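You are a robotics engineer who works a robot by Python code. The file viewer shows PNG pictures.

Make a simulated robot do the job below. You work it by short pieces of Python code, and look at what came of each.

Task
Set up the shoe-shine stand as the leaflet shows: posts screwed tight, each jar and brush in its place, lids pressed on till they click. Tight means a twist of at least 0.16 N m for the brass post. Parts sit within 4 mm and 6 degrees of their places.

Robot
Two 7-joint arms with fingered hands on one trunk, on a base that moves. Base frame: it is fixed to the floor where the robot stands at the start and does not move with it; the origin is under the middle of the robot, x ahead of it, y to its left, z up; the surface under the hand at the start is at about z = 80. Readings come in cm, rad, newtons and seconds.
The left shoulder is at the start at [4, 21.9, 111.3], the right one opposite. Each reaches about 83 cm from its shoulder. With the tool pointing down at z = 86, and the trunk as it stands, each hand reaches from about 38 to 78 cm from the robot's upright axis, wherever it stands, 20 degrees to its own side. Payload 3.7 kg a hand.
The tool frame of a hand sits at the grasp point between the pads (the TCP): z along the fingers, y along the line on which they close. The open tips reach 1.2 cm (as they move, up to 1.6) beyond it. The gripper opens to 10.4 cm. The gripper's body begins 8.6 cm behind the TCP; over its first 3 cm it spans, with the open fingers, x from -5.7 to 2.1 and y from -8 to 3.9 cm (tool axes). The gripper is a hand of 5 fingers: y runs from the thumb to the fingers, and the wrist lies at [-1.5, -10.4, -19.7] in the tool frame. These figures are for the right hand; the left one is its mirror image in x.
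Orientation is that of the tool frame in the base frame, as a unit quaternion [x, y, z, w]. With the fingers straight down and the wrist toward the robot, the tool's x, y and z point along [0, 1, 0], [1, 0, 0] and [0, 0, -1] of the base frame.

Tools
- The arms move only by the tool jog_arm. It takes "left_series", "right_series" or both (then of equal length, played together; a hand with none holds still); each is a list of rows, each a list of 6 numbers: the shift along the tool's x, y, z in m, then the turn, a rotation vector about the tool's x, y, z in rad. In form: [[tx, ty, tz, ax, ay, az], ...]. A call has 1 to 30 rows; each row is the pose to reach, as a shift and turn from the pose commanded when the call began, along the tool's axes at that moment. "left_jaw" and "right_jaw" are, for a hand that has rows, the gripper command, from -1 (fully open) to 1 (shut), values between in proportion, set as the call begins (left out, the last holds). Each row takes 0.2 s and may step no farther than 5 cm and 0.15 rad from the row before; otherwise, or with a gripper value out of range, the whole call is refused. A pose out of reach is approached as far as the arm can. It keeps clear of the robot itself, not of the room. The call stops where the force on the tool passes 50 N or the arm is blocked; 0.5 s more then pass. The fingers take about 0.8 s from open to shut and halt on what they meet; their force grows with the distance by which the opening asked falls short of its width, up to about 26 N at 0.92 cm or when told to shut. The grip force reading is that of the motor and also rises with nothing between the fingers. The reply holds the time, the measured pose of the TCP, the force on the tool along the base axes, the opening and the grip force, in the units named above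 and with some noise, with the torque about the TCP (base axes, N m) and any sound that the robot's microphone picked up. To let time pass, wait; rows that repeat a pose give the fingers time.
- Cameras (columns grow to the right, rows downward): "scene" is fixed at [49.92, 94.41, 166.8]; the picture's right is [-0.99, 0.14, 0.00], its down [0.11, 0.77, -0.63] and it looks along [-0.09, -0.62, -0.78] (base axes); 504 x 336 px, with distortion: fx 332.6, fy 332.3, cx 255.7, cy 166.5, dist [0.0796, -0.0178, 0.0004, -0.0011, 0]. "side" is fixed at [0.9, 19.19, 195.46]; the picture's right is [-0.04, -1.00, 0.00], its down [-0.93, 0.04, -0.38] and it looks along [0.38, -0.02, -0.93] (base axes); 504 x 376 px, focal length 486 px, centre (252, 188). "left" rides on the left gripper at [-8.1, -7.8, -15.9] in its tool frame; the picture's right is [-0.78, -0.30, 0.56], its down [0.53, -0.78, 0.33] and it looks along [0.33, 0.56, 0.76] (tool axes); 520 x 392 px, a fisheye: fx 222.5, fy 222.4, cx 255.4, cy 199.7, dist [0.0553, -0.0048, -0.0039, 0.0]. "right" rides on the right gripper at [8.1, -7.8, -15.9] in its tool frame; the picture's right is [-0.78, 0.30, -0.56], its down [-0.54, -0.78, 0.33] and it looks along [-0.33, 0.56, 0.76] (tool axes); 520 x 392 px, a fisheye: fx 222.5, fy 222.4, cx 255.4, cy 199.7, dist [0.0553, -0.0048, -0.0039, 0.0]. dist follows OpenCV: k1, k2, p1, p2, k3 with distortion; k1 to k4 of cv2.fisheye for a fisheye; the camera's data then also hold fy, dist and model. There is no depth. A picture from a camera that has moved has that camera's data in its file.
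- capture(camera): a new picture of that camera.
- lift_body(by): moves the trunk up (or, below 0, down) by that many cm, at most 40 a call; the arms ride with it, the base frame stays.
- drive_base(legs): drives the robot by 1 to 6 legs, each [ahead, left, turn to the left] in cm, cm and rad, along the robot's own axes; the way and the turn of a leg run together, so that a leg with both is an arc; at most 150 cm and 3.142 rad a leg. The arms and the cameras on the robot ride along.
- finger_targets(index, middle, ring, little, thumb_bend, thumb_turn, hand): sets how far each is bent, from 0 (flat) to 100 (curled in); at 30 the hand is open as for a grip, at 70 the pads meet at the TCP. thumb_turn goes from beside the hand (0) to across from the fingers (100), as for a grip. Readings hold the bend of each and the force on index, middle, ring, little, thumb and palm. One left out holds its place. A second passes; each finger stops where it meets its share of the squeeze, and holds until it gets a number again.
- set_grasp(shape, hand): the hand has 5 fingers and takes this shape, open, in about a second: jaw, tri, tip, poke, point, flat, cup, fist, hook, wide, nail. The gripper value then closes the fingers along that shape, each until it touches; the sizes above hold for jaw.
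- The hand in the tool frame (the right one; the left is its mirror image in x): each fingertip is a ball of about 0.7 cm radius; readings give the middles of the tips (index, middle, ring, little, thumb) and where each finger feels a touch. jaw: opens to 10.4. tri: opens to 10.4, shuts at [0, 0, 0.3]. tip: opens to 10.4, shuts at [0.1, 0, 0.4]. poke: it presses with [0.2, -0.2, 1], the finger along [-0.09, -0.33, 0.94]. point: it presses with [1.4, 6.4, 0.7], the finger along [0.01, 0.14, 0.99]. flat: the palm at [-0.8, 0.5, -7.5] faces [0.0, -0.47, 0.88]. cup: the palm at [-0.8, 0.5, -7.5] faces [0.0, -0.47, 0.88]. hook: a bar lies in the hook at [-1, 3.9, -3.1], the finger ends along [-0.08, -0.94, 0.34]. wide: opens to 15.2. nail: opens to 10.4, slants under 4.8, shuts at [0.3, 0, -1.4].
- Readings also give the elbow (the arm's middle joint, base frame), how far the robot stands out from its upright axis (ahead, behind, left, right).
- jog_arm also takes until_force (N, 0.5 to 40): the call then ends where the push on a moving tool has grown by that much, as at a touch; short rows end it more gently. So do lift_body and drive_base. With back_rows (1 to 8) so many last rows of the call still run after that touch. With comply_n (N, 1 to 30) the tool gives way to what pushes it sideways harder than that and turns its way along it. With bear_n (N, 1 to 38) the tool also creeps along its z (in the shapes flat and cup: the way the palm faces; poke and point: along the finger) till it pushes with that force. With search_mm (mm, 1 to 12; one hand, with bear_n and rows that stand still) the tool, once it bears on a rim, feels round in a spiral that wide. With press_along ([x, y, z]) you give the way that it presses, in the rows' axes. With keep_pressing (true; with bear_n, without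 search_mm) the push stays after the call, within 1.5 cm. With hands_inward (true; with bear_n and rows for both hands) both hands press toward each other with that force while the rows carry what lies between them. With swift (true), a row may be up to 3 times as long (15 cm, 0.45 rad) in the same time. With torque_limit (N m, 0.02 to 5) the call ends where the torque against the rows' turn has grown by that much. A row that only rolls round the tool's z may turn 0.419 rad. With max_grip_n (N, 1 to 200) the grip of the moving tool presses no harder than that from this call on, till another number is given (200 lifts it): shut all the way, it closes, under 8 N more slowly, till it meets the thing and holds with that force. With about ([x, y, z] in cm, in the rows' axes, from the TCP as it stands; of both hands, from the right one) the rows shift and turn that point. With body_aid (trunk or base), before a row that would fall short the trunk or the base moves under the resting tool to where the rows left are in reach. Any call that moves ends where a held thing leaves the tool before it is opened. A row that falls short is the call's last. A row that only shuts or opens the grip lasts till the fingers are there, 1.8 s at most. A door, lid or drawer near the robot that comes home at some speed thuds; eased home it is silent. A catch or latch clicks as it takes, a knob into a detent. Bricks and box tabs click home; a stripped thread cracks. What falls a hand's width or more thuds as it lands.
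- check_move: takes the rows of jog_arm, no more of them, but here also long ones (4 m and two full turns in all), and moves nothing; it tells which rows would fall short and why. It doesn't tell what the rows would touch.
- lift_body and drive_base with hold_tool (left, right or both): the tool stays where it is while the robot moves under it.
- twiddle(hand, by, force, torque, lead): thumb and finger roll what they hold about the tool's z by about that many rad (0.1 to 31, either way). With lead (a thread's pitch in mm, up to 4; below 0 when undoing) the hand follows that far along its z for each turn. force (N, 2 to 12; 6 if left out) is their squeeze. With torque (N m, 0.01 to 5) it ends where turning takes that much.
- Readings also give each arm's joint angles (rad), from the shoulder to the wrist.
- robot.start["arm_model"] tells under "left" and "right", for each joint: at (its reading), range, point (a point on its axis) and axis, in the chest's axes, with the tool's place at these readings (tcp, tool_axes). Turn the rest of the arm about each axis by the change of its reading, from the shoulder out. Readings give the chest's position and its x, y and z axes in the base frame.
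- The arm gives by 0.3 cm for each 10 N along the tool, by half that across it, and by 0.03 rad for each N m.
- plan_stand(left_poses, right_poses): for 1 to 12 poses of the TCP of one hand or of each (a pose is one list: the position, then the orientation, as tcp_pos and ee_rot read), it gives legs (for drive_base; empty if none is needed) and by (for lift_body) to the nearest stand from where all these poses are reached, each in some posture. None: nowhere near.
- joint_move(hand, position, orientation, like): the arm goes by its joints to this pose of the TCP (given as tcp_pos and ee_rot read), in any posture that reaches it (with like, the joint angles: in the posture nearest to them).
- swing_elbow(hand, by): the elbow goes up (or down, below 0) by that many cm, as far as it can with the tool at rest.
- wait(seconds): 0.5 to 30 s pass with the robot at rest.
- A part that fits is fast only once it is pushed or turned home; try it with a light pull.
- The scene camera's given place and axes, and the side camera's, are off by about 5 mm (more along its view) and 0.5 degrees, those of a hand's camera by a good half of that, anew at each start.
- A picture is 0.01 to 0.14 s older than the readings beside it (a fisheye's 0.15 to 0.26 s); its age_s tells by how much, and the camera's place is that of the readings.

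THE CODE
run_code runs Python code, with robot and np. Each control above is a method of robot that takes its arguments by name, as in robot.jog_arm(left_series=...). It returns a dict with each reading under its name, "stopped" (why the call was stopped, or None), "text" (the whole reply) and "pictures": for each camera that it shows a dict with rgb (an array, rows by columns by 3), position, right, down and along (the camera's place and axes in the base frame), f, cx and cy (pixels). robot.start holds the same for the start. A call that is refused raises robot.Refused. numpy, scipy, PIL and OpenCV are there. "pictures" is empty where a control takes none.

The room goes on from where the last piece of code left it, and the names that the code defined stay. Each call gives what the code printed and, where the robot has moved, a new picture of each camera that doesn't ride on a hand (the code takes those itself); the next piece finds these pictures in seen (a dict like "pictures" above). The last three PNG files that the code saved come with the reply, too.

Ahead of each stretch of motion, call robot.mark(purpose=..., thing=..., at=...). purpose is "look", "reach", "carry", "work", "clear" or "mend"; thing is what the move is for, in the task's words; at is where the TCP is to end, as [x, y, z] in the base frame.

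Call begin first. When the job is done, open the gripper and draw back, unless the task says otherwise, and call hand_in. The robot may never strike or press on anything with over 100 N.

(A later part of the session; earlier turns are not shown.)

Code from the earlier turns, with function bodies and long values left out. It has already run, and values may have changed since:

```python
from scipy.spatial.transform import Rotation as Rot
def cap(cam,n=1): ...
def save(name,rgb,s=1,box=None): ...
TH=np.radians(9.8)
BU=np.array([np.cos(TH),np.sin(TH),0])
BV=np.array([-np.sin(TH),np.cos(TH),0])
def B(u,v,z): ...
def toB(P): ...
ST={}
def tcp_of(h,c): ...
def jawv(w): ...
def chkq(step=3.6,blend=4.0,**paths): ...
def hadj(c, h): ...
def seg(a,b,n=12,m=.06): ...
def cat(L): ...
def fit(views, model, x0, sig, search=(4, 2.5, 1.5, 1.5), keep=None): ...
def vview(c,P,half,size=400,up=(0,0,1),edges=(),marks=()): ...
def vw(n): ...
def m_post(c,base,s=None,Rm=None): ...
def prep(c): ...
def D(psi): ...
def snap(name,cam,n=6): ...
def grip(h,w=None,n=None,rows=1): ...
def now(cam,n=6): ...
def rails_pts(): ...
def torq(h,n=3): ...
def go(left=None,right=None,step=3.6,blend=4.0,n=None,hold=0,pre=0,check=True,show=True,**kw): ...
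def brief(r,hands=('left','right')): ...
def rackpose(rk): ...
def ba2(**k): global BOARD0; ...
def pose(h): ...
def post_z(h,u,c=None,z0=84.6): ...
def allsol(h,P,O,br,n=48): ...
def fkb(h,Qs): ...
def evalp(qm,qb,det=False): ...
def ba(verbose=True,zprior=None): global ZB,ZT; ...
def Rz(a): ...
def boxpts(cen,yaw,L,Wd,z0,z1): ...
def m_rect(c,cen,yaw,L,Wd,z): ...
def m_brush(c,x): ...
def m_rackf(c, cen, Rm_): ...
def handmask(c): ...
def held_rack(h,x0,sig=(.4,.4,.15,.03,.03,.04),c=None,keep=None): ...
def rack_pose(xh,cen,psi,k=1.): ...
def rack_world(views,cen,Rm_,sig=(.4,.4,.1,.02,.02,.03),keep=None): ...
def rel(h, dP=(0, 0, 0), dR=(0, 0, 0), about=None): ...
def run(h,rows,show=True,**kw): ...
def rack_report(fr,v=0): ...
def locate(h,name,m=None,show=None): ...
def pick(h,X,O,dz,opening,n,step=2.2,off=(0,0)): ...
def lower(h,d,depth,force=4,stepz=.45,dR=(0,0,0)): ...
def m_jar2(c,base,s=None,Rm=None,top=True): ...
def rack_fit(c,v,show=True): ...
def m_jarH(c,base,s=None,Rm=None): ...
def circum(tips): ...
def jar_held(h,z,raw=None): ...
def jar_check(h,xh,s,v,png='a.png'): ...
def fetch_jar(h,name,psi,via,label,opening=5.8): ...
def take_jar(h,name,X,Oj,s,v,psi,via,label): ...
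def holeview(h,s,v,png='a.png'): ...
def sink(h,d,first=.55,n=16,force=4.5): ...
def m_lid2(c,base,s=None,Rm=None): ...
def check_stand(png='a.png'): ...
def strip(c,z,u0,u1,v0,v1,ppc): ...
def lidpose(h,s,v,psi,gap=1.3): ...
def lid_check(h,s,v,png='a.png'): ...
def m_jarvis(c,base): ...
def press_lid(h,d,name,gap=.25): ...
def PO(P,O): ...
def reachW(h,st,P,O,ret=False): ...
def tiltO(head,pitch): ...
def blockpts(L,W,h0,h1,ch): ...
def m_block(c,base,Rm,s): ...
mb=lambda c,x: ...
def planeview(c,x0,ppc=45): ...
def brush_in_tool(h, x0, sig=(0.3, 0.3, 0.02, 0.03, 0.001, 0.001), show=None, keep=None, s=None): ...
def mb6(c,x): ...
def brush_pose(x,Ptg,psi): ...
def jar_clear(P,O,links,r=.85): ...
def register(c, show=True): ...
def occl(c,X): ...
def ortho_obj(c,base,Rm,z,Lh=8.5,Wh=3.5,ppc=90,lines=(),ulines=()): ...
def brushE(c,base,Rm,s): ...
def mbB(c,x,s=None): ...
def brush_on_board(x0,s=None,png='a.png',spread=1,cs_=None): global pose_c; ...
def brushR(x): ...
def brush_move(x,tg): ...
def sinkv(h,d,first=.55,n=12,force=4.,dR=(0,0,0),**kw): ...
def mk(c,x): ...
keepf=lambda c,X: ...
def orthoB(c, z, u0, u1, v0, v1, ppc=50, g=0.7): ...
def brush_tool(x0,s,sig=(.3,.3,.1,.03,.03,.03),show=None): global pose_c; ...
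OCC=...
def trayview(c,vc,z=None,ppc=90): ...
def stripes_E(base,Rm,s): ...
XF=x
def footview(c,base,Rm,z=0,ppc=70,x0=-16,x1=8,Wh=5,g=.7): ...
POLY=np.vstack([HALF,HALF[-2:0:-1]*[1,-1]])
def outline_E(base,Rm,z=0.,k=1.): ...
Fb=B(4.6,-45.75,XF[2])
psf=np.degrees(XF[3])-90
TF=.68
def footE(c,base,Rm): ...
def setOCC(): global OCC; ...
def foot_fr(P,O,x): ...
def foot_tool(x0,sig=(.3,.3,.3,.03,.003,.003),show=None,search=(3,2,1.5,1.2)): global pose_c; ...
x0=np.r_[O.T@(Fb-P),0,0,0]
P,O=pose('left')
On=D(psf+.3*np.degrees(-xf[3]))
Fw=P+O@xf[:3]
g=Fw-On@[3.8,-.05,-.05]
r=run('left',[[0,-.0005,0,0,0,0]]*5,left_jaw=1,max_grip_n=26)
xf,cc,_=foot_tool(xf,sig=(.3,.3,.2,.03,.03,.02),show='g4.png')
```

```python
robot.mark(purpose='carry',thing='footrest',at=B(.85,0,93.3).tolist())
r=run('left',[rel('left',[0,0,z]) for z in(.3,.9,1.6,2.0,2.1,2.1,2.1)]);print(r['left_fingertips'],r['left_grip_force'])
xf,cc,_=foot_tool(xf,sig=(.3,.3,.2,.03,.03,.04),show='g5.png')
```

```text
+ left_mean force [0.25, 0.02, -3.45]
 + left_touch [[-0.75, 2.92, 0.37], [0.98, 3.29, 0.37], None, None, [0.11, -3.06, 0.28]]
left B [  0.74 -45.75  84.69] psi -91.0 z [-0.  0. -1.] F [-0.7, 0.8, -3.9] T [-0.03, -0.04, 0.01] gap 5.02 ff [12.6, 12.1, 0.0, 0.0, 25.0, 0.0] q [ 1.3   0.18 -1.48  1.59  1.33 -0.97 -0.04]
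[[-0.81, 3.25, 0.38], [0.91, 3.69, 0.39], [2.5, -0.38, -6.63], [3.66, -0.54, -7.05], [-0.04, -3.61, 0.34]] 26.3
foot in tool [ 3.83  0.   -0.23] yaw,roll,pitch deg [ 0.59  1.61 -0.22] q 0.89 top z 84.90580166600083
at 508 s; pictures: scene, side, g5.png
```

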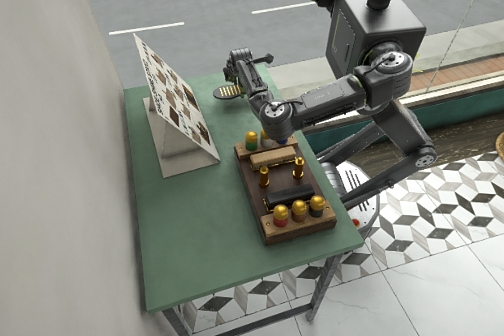

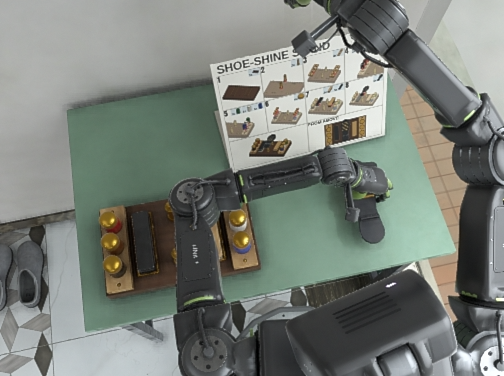

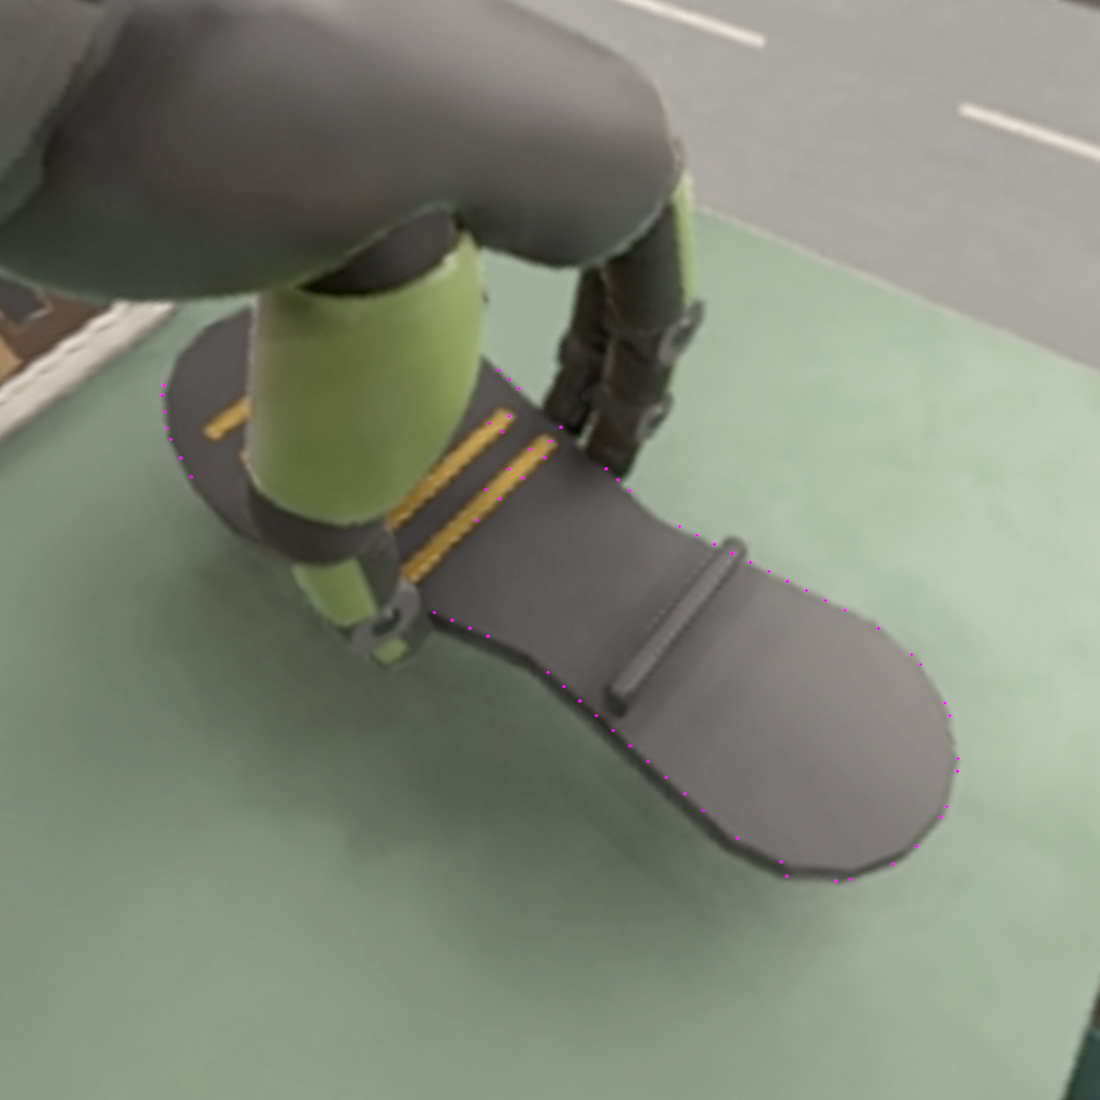

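```python
UF=4.65
xe=xf.copy();xe[3]=np.radians(.45);xe[4]*=.5;xe[5]*=.5
PH,OH=brush_pose(xe,B(UF,0,95.9),-90);pl=toB(pose('left')[0]);print(toB(PH))
Lp=[(B(pl[0],pl[1],90),pose('left')[1]),(B(.8,-27,98),OH),(np.r_[PH[:2],98.3],OH),(PH,OH)]
t=chkq(left=Lp,blend=2.4,step=2.8);print(t)
robot.mark(purpose='carry',thing='footrest',at=(PH-[0,0,2.5]).tolist())
r=go(left=Lp,blend=2.4,step=2.8,hold=2)
print(r['left_fingertips'],r['left_grip_force'])
xf,cc,(P,O)=foot_tool(xf,sig=(.3,.3,.2,.03,.03,.04),show='g6.png')
b_,R_=foot_fr(P,O,xf);print('sockets',[toB(b_+R_@[s-UF,0,-2.25]) for s in(-5.53,5.53)])
snap('S30','side');snap('C30','scene')
save('g7.png',np.hstack([np.clip((vview(vw(n),B(0,0,92),13,900,edges=[footE(vw(n),b_,R_)])/255)**.7*290,0,255) for n in('S30','C30')]))
```

```text
[ 0.82 -0.03 95.67]
every row is in reach
 + left_mean force [-0.18, -0.04, -4.22]
 + left_touch [[-0.74, 2.83, 0.43], [0.92, 3.21, 0.37], None, None, [0.15, -3.13, 0.26]]
left B [ 0.88  0.11 95.49] psi -89.4 z [ 0.   -0.02 -1.  ] F [0.4, -0.7, -4.0] T [-0.01, 0.03, -0.02] gap 4.82 ff [11.8, 12.0, 0.1, 0.0, 24.1, 0.0] q [ 1.19  1.52 -1.08  1.99  2.14 -1.29 -0.99]
[[-0.93, 3.15, 0.36], [0.86, 3.64, 0.4], [2.5, -0.38, -6.63], [3.66, -0.54, -7.05], [-0.04, -3.61, 0.34]] 26.1
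foot in tool [ 3.89 -0.04 -0.17] yaw,roll,pitch deg [ 0.72  1.79 -0.82] q 0.86 top z 95.74151264719887
sockets [array([-5.28,  0.32, 93.67]), array([ 5.78,  0.31, 93.48])]
at 513 s; pictures: scene, side, g6.png, g7.png
```

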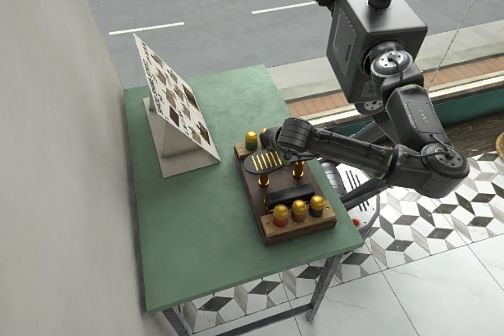

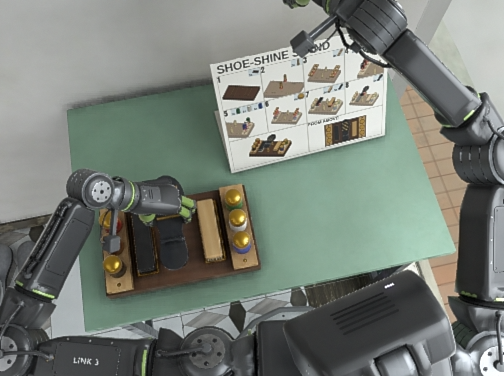

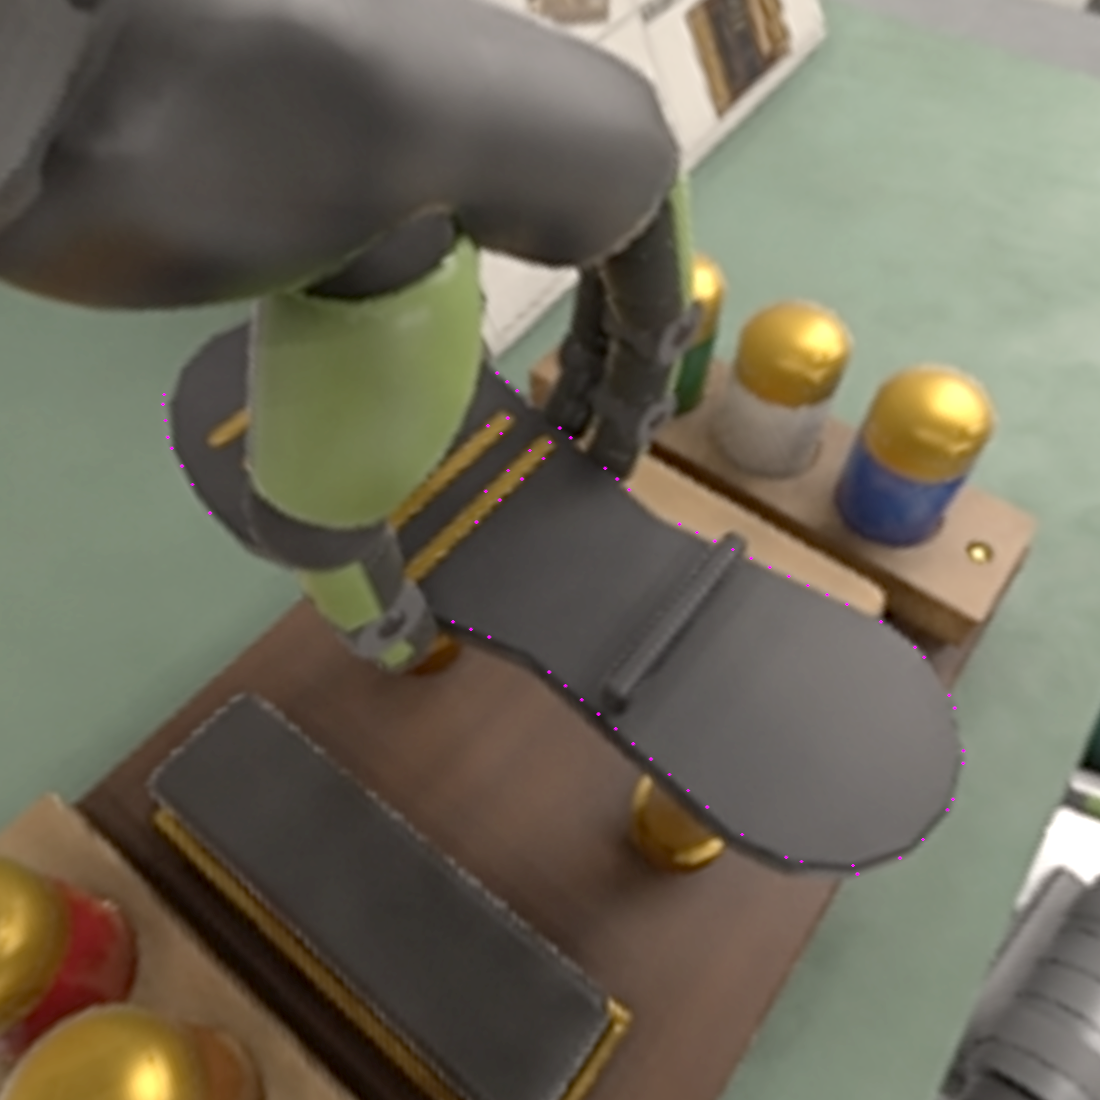

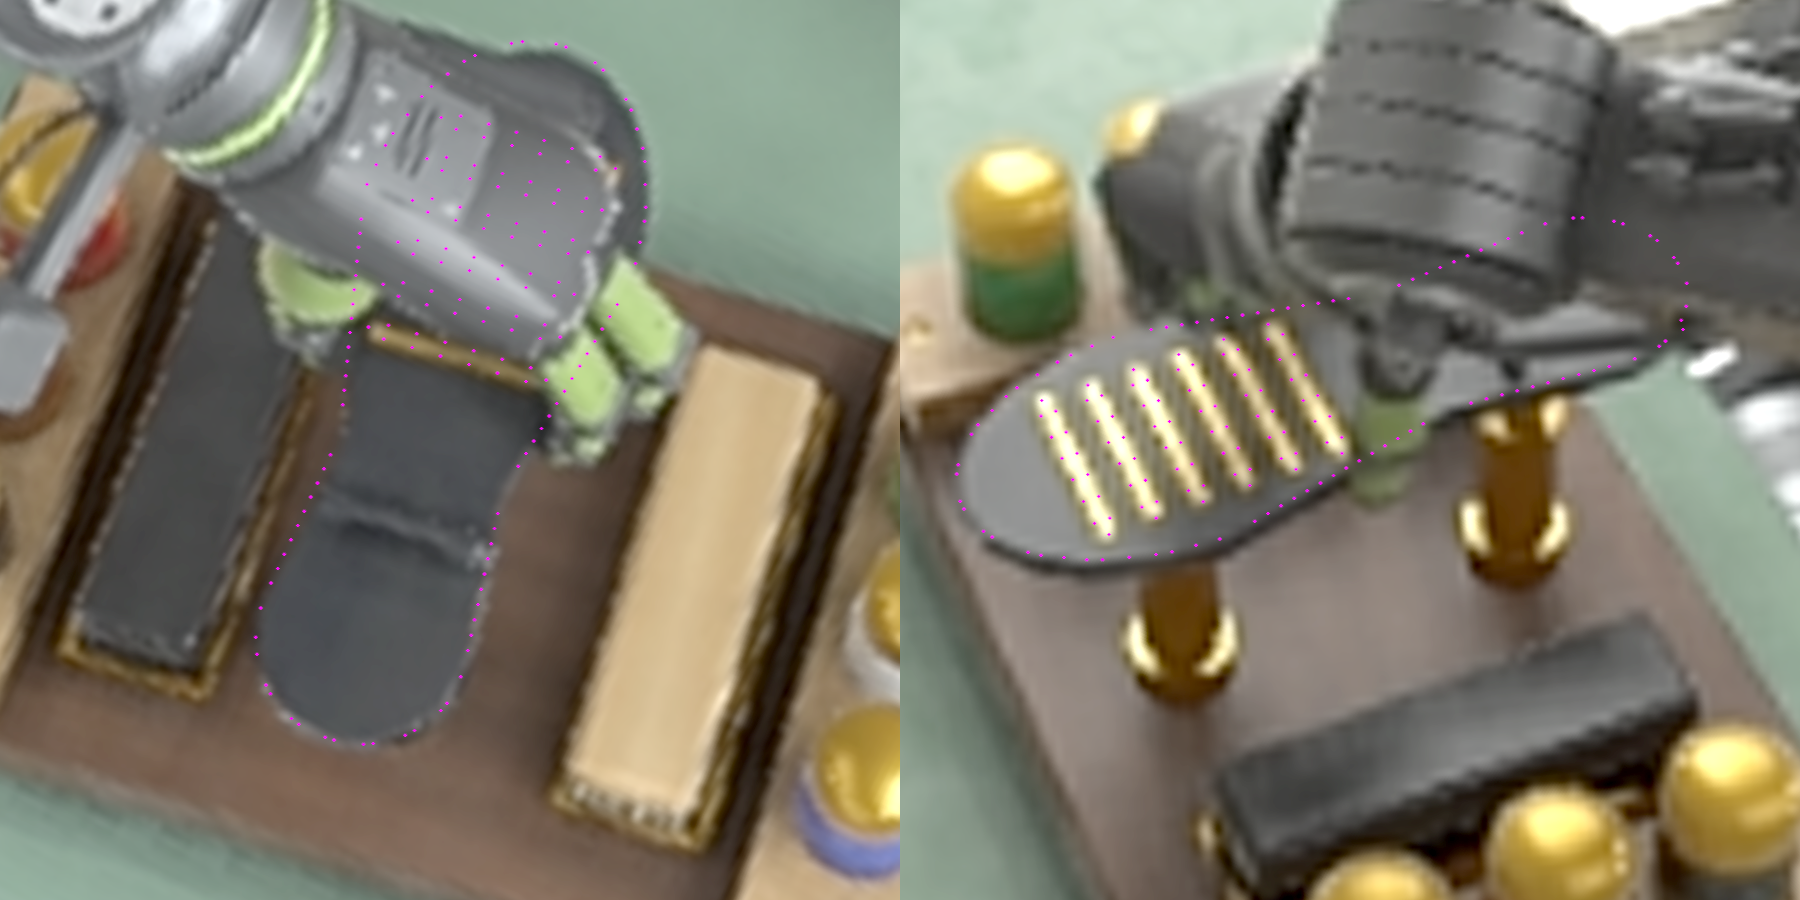

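```python
PP={}
ims=[]
for s in(-5.55,5.55):
    for names in(('S22','S23','C29','C27'),('L25',),('L22',)):
        vs=[vw(n) if n[0]!='L' else register(vw(n),False) for n in names]
        x,q=fit(vs,lambda c,x:m_post(c,B(x[0],x[1],84.27)),[s,0],[.3,.3],(3,2,1.5,1.2));print(s,names,x,'%.2f'%q)
        PP[(s,names[0])]=x
        ims+=[np.clip((vview(c,B(s,0,89),5.5,380,edges=[m_post(c,B(x[0],x[1],84.27))])/255)**.7*290,0,255) for c in vs[::2]]
save('h1.png',np.vstack([np.hstack(ims[:4]),np.hstack(ims[4:])]))
setOCC();pose_c=pose('left')
OCC+=[((1.5,-6,-14),(1.5,-11,-20),4.8),((1.5,-10.4,-19.7),(-30,-16,-17),4.5),((-8.1,-7.8,-15.9),(-2,-8,-17),2)]
def footB(x): return B(*x[:3]),Rz(TH+x[3])@Rot.from_rotvec([x[4],x[5],0]).as_matrix()
e=Rot.from_matrix(Rz(-TH)@R_).as_euler('ZYX');x0=np.r_[toB(b_),e[0],e[2],e[1]];print('from hand',x0[:3],np.degrees(x0[3:]))
vs=[vw('S30'),vw('C30')]
xs_,q=fit(vs,lambda c,x:footE(c,*footB(x)),x0,[.3,.3,.3,.02,.01,.01],(2,1.5,1.2,1.0),keep=occl);print('fixed cams',xs_[:3],np.degrees(xs_[3:]),q)
b2,R2=footB(xs_);print('sockets',[toB(b2+R2@[s-UF,0,-2.25]) for s in(-5.53,5.53)])
def EE(c):
    X,T=footE(c,b2,R2);return X[occl(c,X)]
save('h2.png',np.hstack([np.clip((vview(c,B(0,0,94),12,950,edges=[EE(c)])/255)**.7*290,0,255) for c in vs]))
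```

```text
-5.55 ('S22', 'S23', 'C29', 'C27') [-5.5  -0.01] 0.90
-5.55 ('L25',) [-5.5   0.02] 0.80
-5.55 ('L22',) [-5.53  0.01] 0.45
5.55 ('S22', 'S23', 'C29', 'C27') [ 5.47 -0.02] 0.88
5.55 ('L25',) [5.45 0.03] 0.79
5.55 ('L22',) [ 5.41 -0.29] 0.60
from hand [ 4.94  0.27 95.74] [-0.09  0.89  0.99]
fixed cams [ 4.85  0.16 95.56] [-0.36  0.72  0.99] 0.9378531073446328
sockets [array([-5.36,  0.25, 93.48]), array([ 5.7 ,  0.18, 93.29])]
at 513 s; pictures: h1.png, h2.png
```

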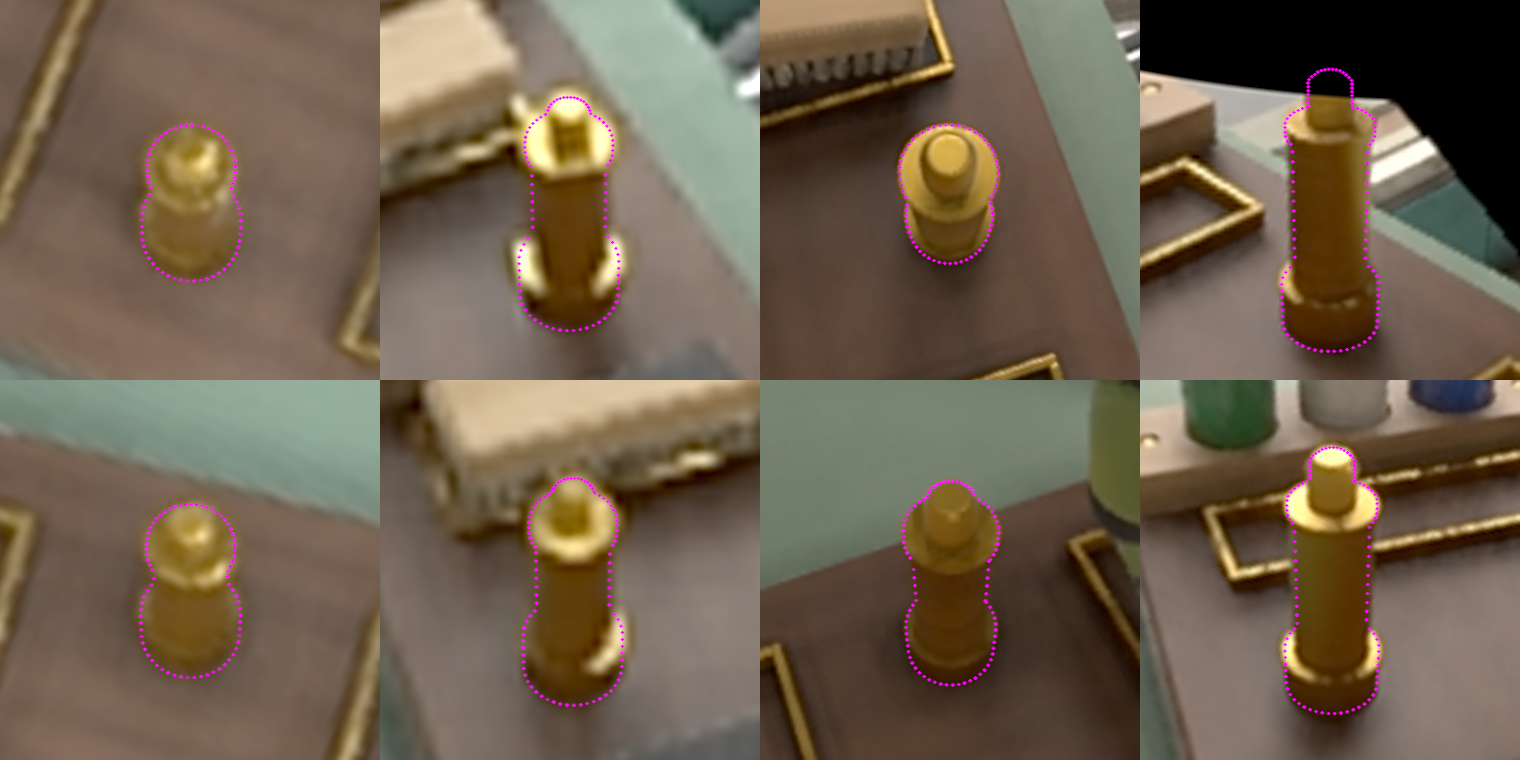

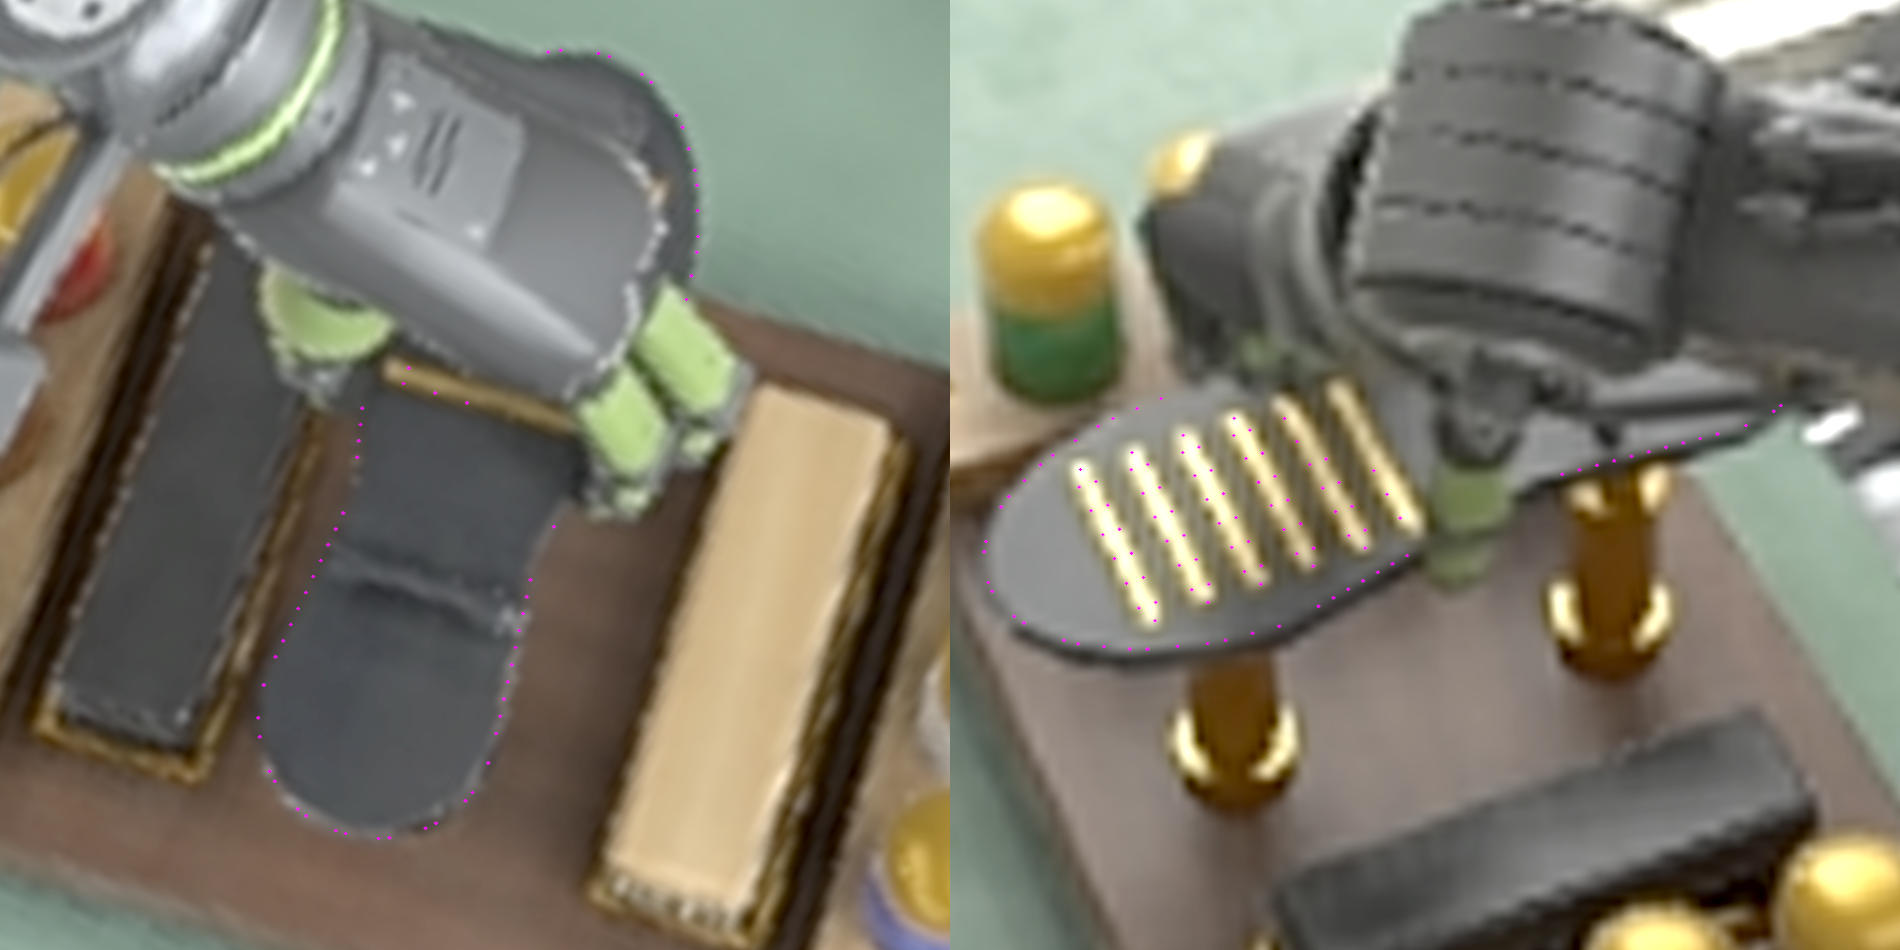

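```python
def foot_move(x,tg):
    P,O=pose('left');b0,R0=footB(x);b1,R1=footB(tg);Rm=R1@R0.T;return b1+Rm@(P-b0),Rm@O
def foot_fixed(x0,png):
    global pose_c
    pose_c=pose('left');vs=[now('side',8),now('scene',8)]
    x,q=fit(vs,lambda c,x:footE(c,*footB(x)),x0,[.3,.3,.3,.02,.01,.01],(2,1.5,1.2,1.0),keep=occl);b2,R2=footB(x)
    print('fixed cams',x[:3],np.degrees(x[3:]),'q %.2f'%q,'sockets',[toB(b2+R2@[s-4.62,0,-2.25]) for s in(-5.485,5.485)])
    def EE(c):
        X,T=footE(c,b2,R2);return X[occl(c,X)]
    save(png,np.hstack([np.clip((vview(c,B(0,0,93),12,950,edges=[EE(c)])/255)**.7*290,0,255) for c in vs]));return x
xm=xs_.copy();xm[3]=np.radians(-.28)
tgf=np.r_[4.61,-.015,95.3,0,0,0]
Pn,On=foot_move(xm,tgf)
r=go(left=[(Pn,On)],n=3,hold=2)
xs_=foot_fixed(tgf,'h3.png')
```

```text
+ left_mean force [0.19, -0.13, -3.72]
 + left_touch [[-0.82, 2.82, 0.44], [0.84, 3.16, 0.42], None, None, [0.08, -3.17, 0.3]]
left B [ 0.52  0.02 95.08] psi -89.4 z [ 0.02 -0.02 -1.  ] F [0.2, 0.5, -3.9] T [-0.03, 0.02, 0.0] gap 4.82 ff [11.8, 11.9, 0.0, 0.1, 24.0, 0.1] q [ 1.18  1.54 -1.09  2.01  2.14 -1.25 -1.01]
fixed cams [ 4.6  -0.13 95.28] [-0.08 -0.16  0.07] q 0.95 sockets [array([-5.51, -0.12, 93.04]), array([ 5.46, -0.13, 93.03])]
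at 514 s; pictures: scene, side, h3.png
```

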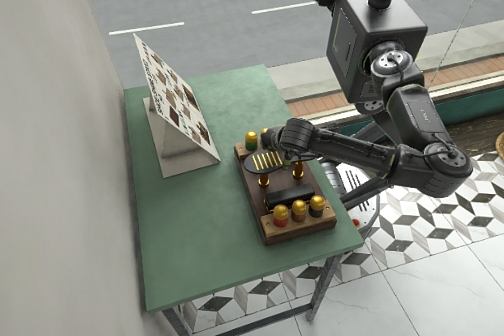

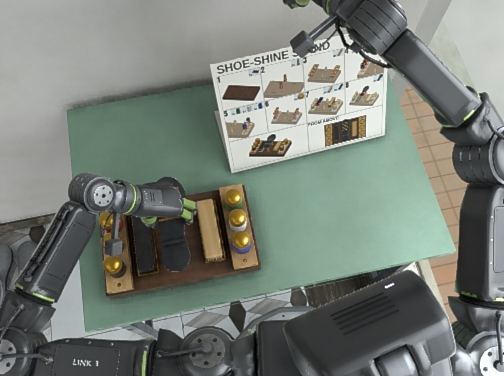

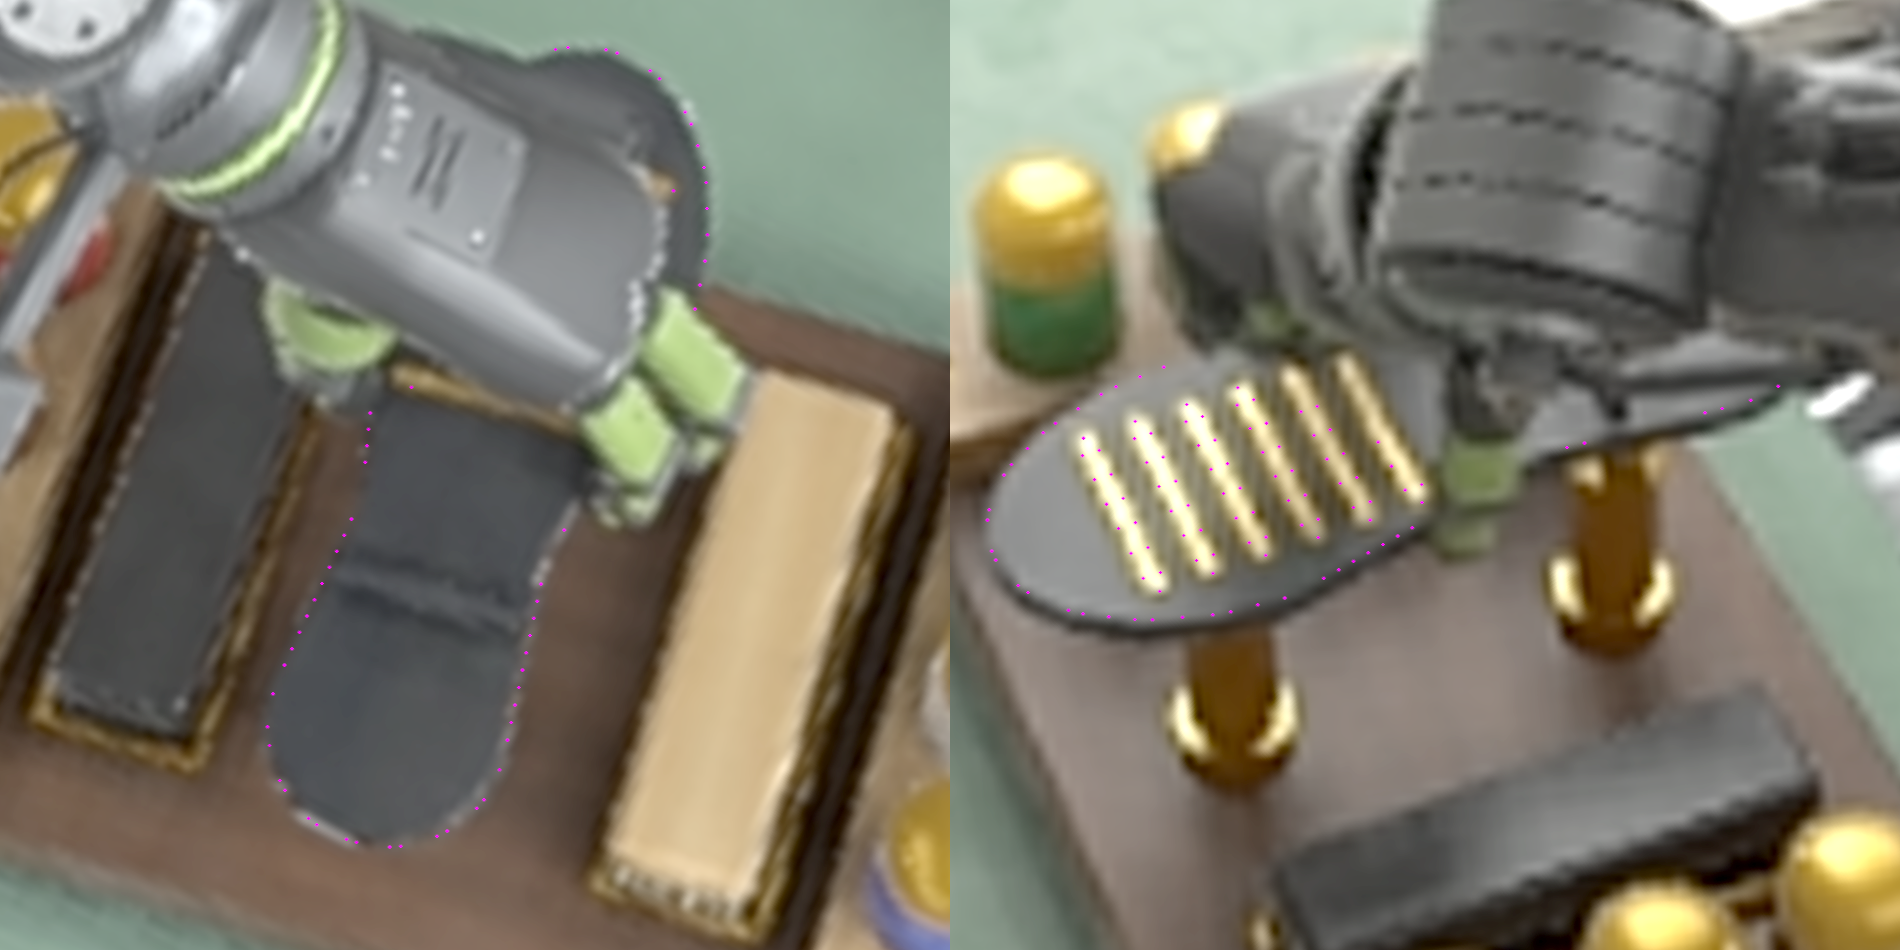

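```python
robot.mark(purpose='carry',thing='footrest',at=(pose('left')[0]-[0,0,1.85]).tolist())
d=.11*BV+.01*BU
P,O=pose('left');z0=P[2]
r=run('left',[rel('left',d+[0,0,.0])]*14,bear_n=5,press_along=(O.T@[0,0,-1.]).tolist());print('down',z0-pose('left')[0][2],r.get('heard'))
xs_=foot_fixed(np.r_[4.61,-.015,95.3-(z0-pose('left')[0][2]),0,0,0],'h4.png')
```

```text
+ left_mean force [0.26, 0.07, -1.87]
 + left_touch [[-0.83, 2.75, 0.39], [0.85, 3.21, 0.41], None, None, [0.05, -3.14, 0.3]]
left B [ 0.7   0.1  93.41] psi -89.4 z [ 0.02 -0.02 -1.  ] F [0.8, -0.8, 1.7] T [0.05, 0.02, 0.05] gap 4.83 ff [12.3, 12.3, 0.1, 0.1, 24.5, 0.1] q [ 1.15  1.55 -1.11  2.01  2.13 -1.21 -1.04]
down 1.571531364602265 None
fixed cams [ 4.56 -0.04 93.69] [ 0.21 -0.06  0.08] q 0.96 sockets [array([-5.55, -0.07, 91.45]), array([ 5.42, -0.03, 91.44])]
at 517 s; pictures: scene, side, h4.png
```

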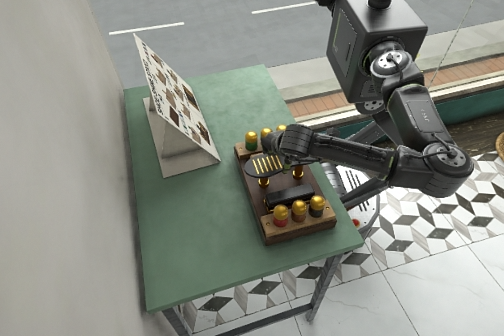

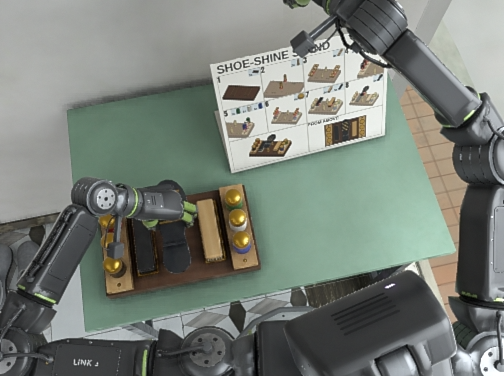

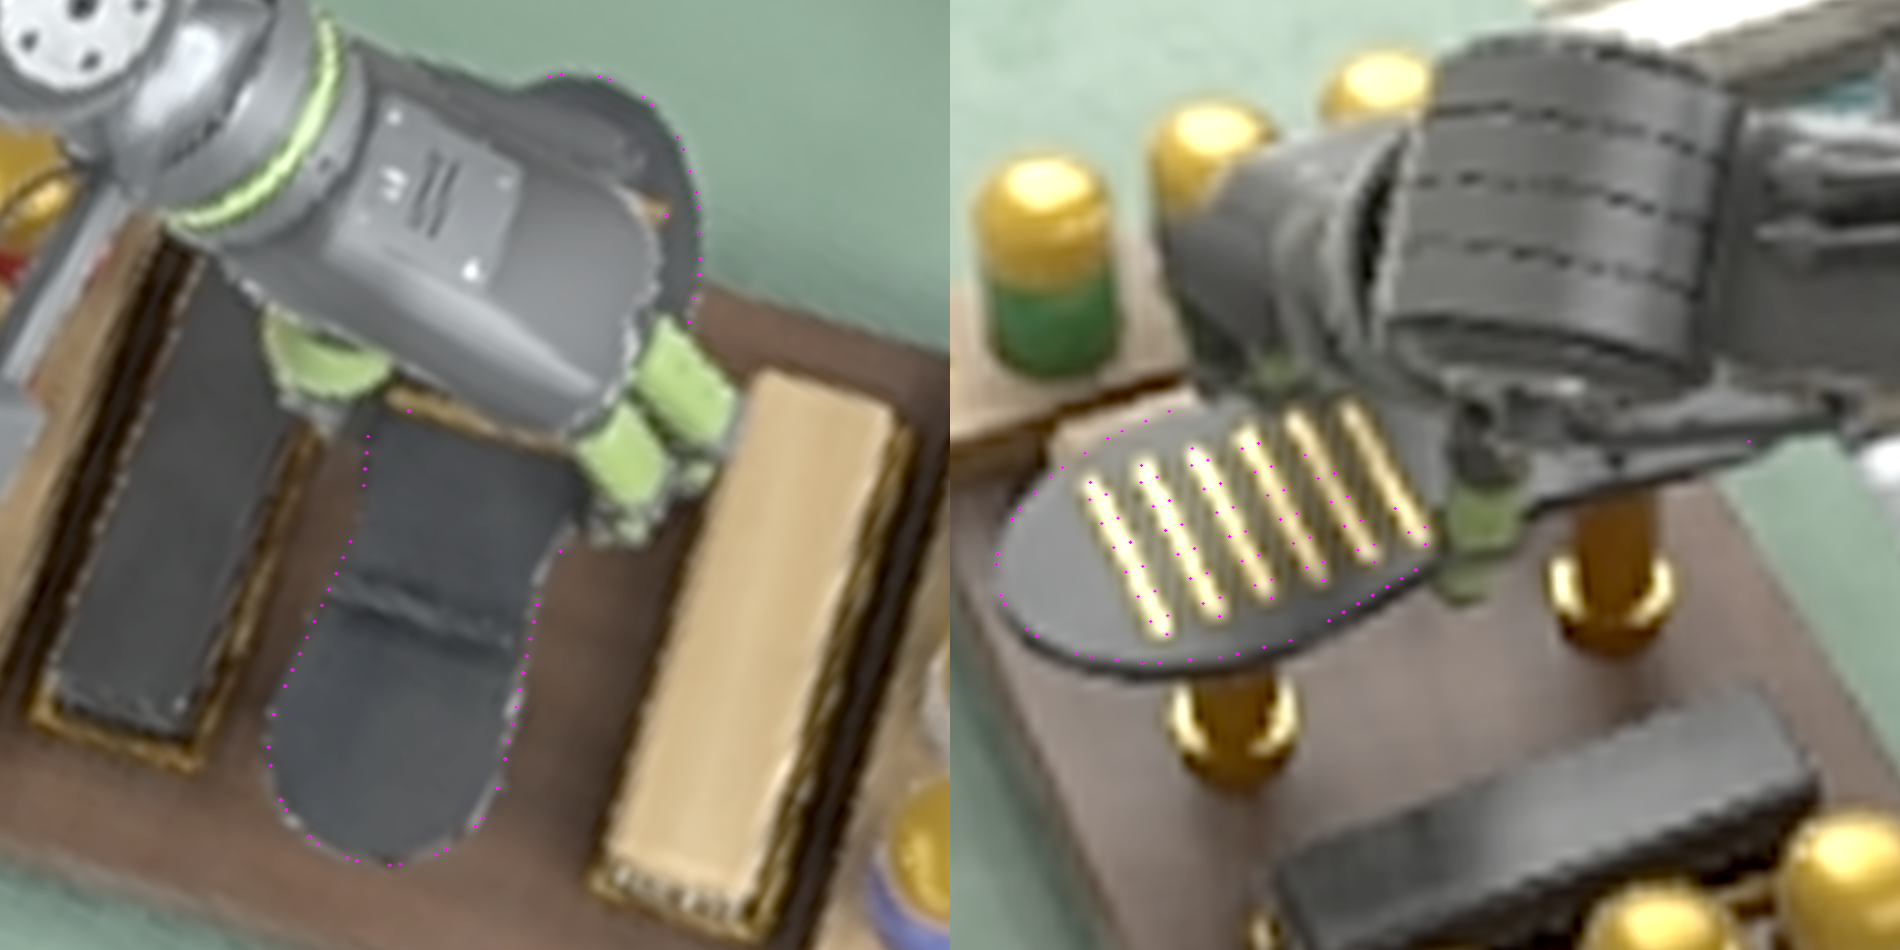

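```python
robot.mark(purpose='work',thing='footrest (press home)',at=(pose('left')[0]-[0,0,.2]).tolist())
P,O=pose('left');z0=P[2]
r=run('left',[[0]*6]*7,bear_n=11,press_along=(O.T@[0,0,-1.]).tolist());print('down',z0-pose('left')[0][2],r.get('heard'))
xs_=foot_fixed(xs_,'h5.png')
xf,cc,(P,O)=foot_tool(xf,sig=(.3,.3,.2,.03,.03,.04))
```

```text
+ left_mean force [0.19, -0.28, 5.65]
 + left_touch [[-0.83, 2.81, 0.44], [0.94, 3.12, 0.44], None, None, [-0.03, -3.12, 0.28]]
left B [ 0.67  0.1  93.42] psi -89.3 z [ 0.02 -0.02 -1.  ] F [0.0, -1.0, 6.5] T [0.13, 0.03, -0.01] gap 4.83 ff [12.2, 13.0, 0.1, 0.0, 25.2, 0.0] q [ 1.14  1.55 -1.11  2.01  2.13 -1.21 -1.05]
down 0.11144689037759292 None
fixed cams [ 4.56 -0.06 93.67] [ 0.09 -0.07  0.16] q 0.96 sockets [array([-5.56, -0.08, 91.45]), array([ 5.41, -0.06, 91.42])]
foot in tool [ 3.93 -0.01 -0.2 ] yaw,roll,pitch deg [ 0.75  2.35 -1.2 ] q 0.84 top z 93.61548843588861
at 519 s; pictures: scene, side, h5.png
```

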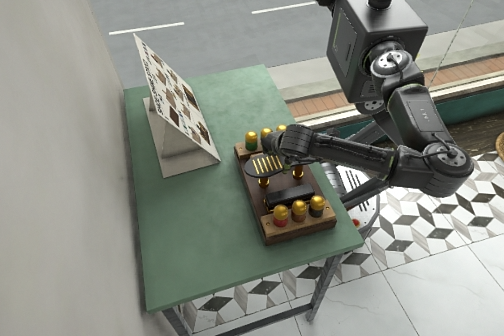

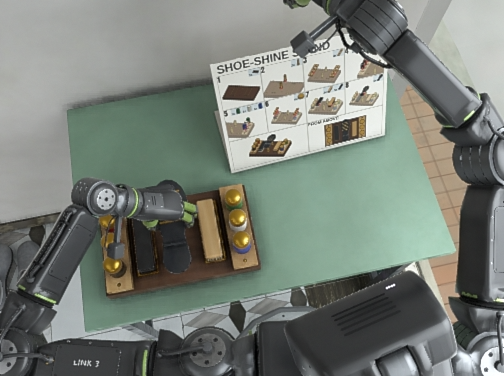

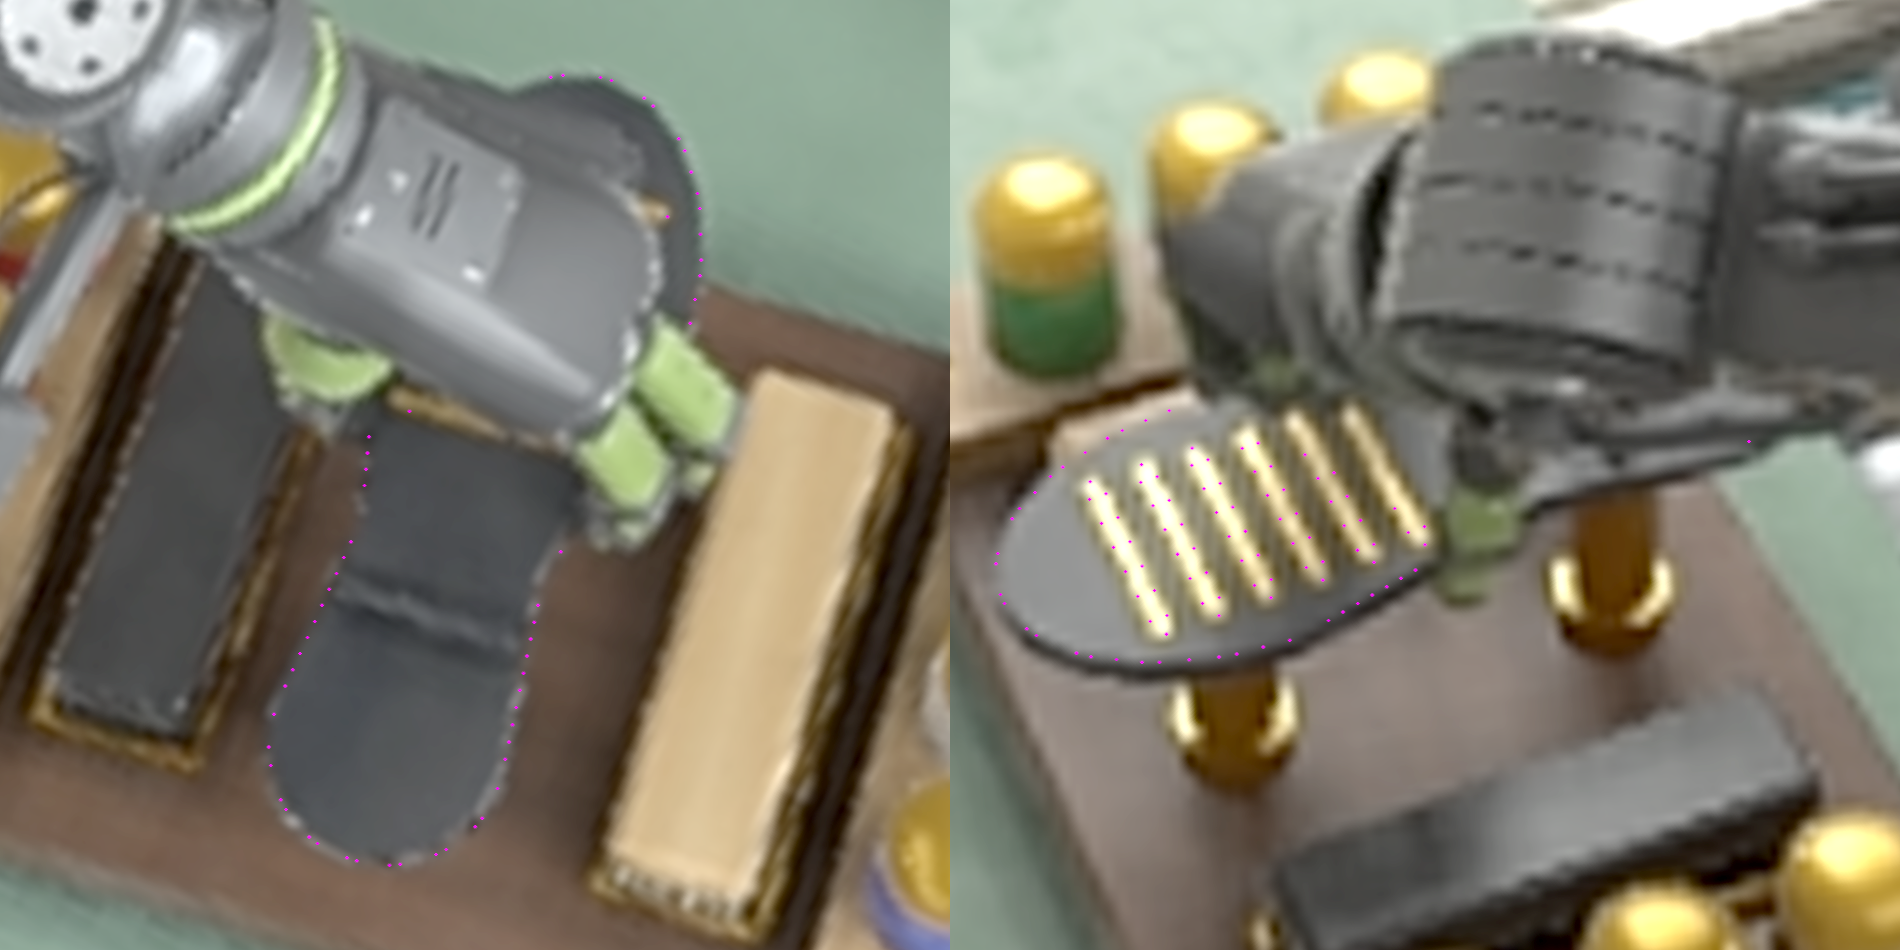

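```python
pl=toB(pose('left')[0]);Ol=pose('left')[1]
Lp=[(B(pl[0],pl[1],100.5),Ol),(B(-2,28,100),D(-90))]
t=chkq(left=Lp,blend=3);print(t)
assert t.startswith('every')
robot.mark(purpose='clear',thing='footrest',at=Lp[-1][0].tolist())
r=grip('left',8.2)
r=go(left=Lp,blend=3,hold=2,left_jaw=-1)
snap('L31','left',8);snap('S31','side',8);snap('C31','scene',8)
c=vw('L31')
save('k1.png',np.clip((vview(c,B(0,0,89),17,1300)/255)**.75*290,0,255))
save('k2.png',np.hstack([np.clip((vview(vw(n),B(0,0,88),22,950)/255)**.8*280,0,255) for n in('S31','C31')]))
```

```text
every row is in reach
 + left_mean force [0.29, -0.23, -0.11]
left B [ 0.48  0.14 93.48] psi -89.4 z [ 0.02 -0.02 -1.  ] F [0.3, 0.5, -0.7] T [0.01, 0.03, -0.02] gap 8.32 ff [0.0, 0.1, 0.0, 0.0, 0.1, 0.0] q [ 1.14  1.55 -1.11  2.01  2.13 -1.21 -1.05]
 tips [[-0.89, 4.81, 0.38], [0.94, 4.87, 0.36], [2.32, -0.72, -5.73], [3.75, -0.71, -6.3], [0.03, -4.92, 0.26]] grip 0.1
 + left_mean force [-0.07, -0.07, 0.17]
left B [-1.97 27.88 99.37] psi -89.9 z [-0.   -0.01 -1.  ] F [-1.3, 0.6, 1.0] T [-0.05, 0.01, -0.02] gap 10.03 ff [0.0, 0.0, 0.0, 0.1, 0.0, 0.1] q [ 1.15  1.68 -0.98  1.17  2.19 -1.92 -1.73]
at 525 s; pictures: scene, side, k1.png, k2.png
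```

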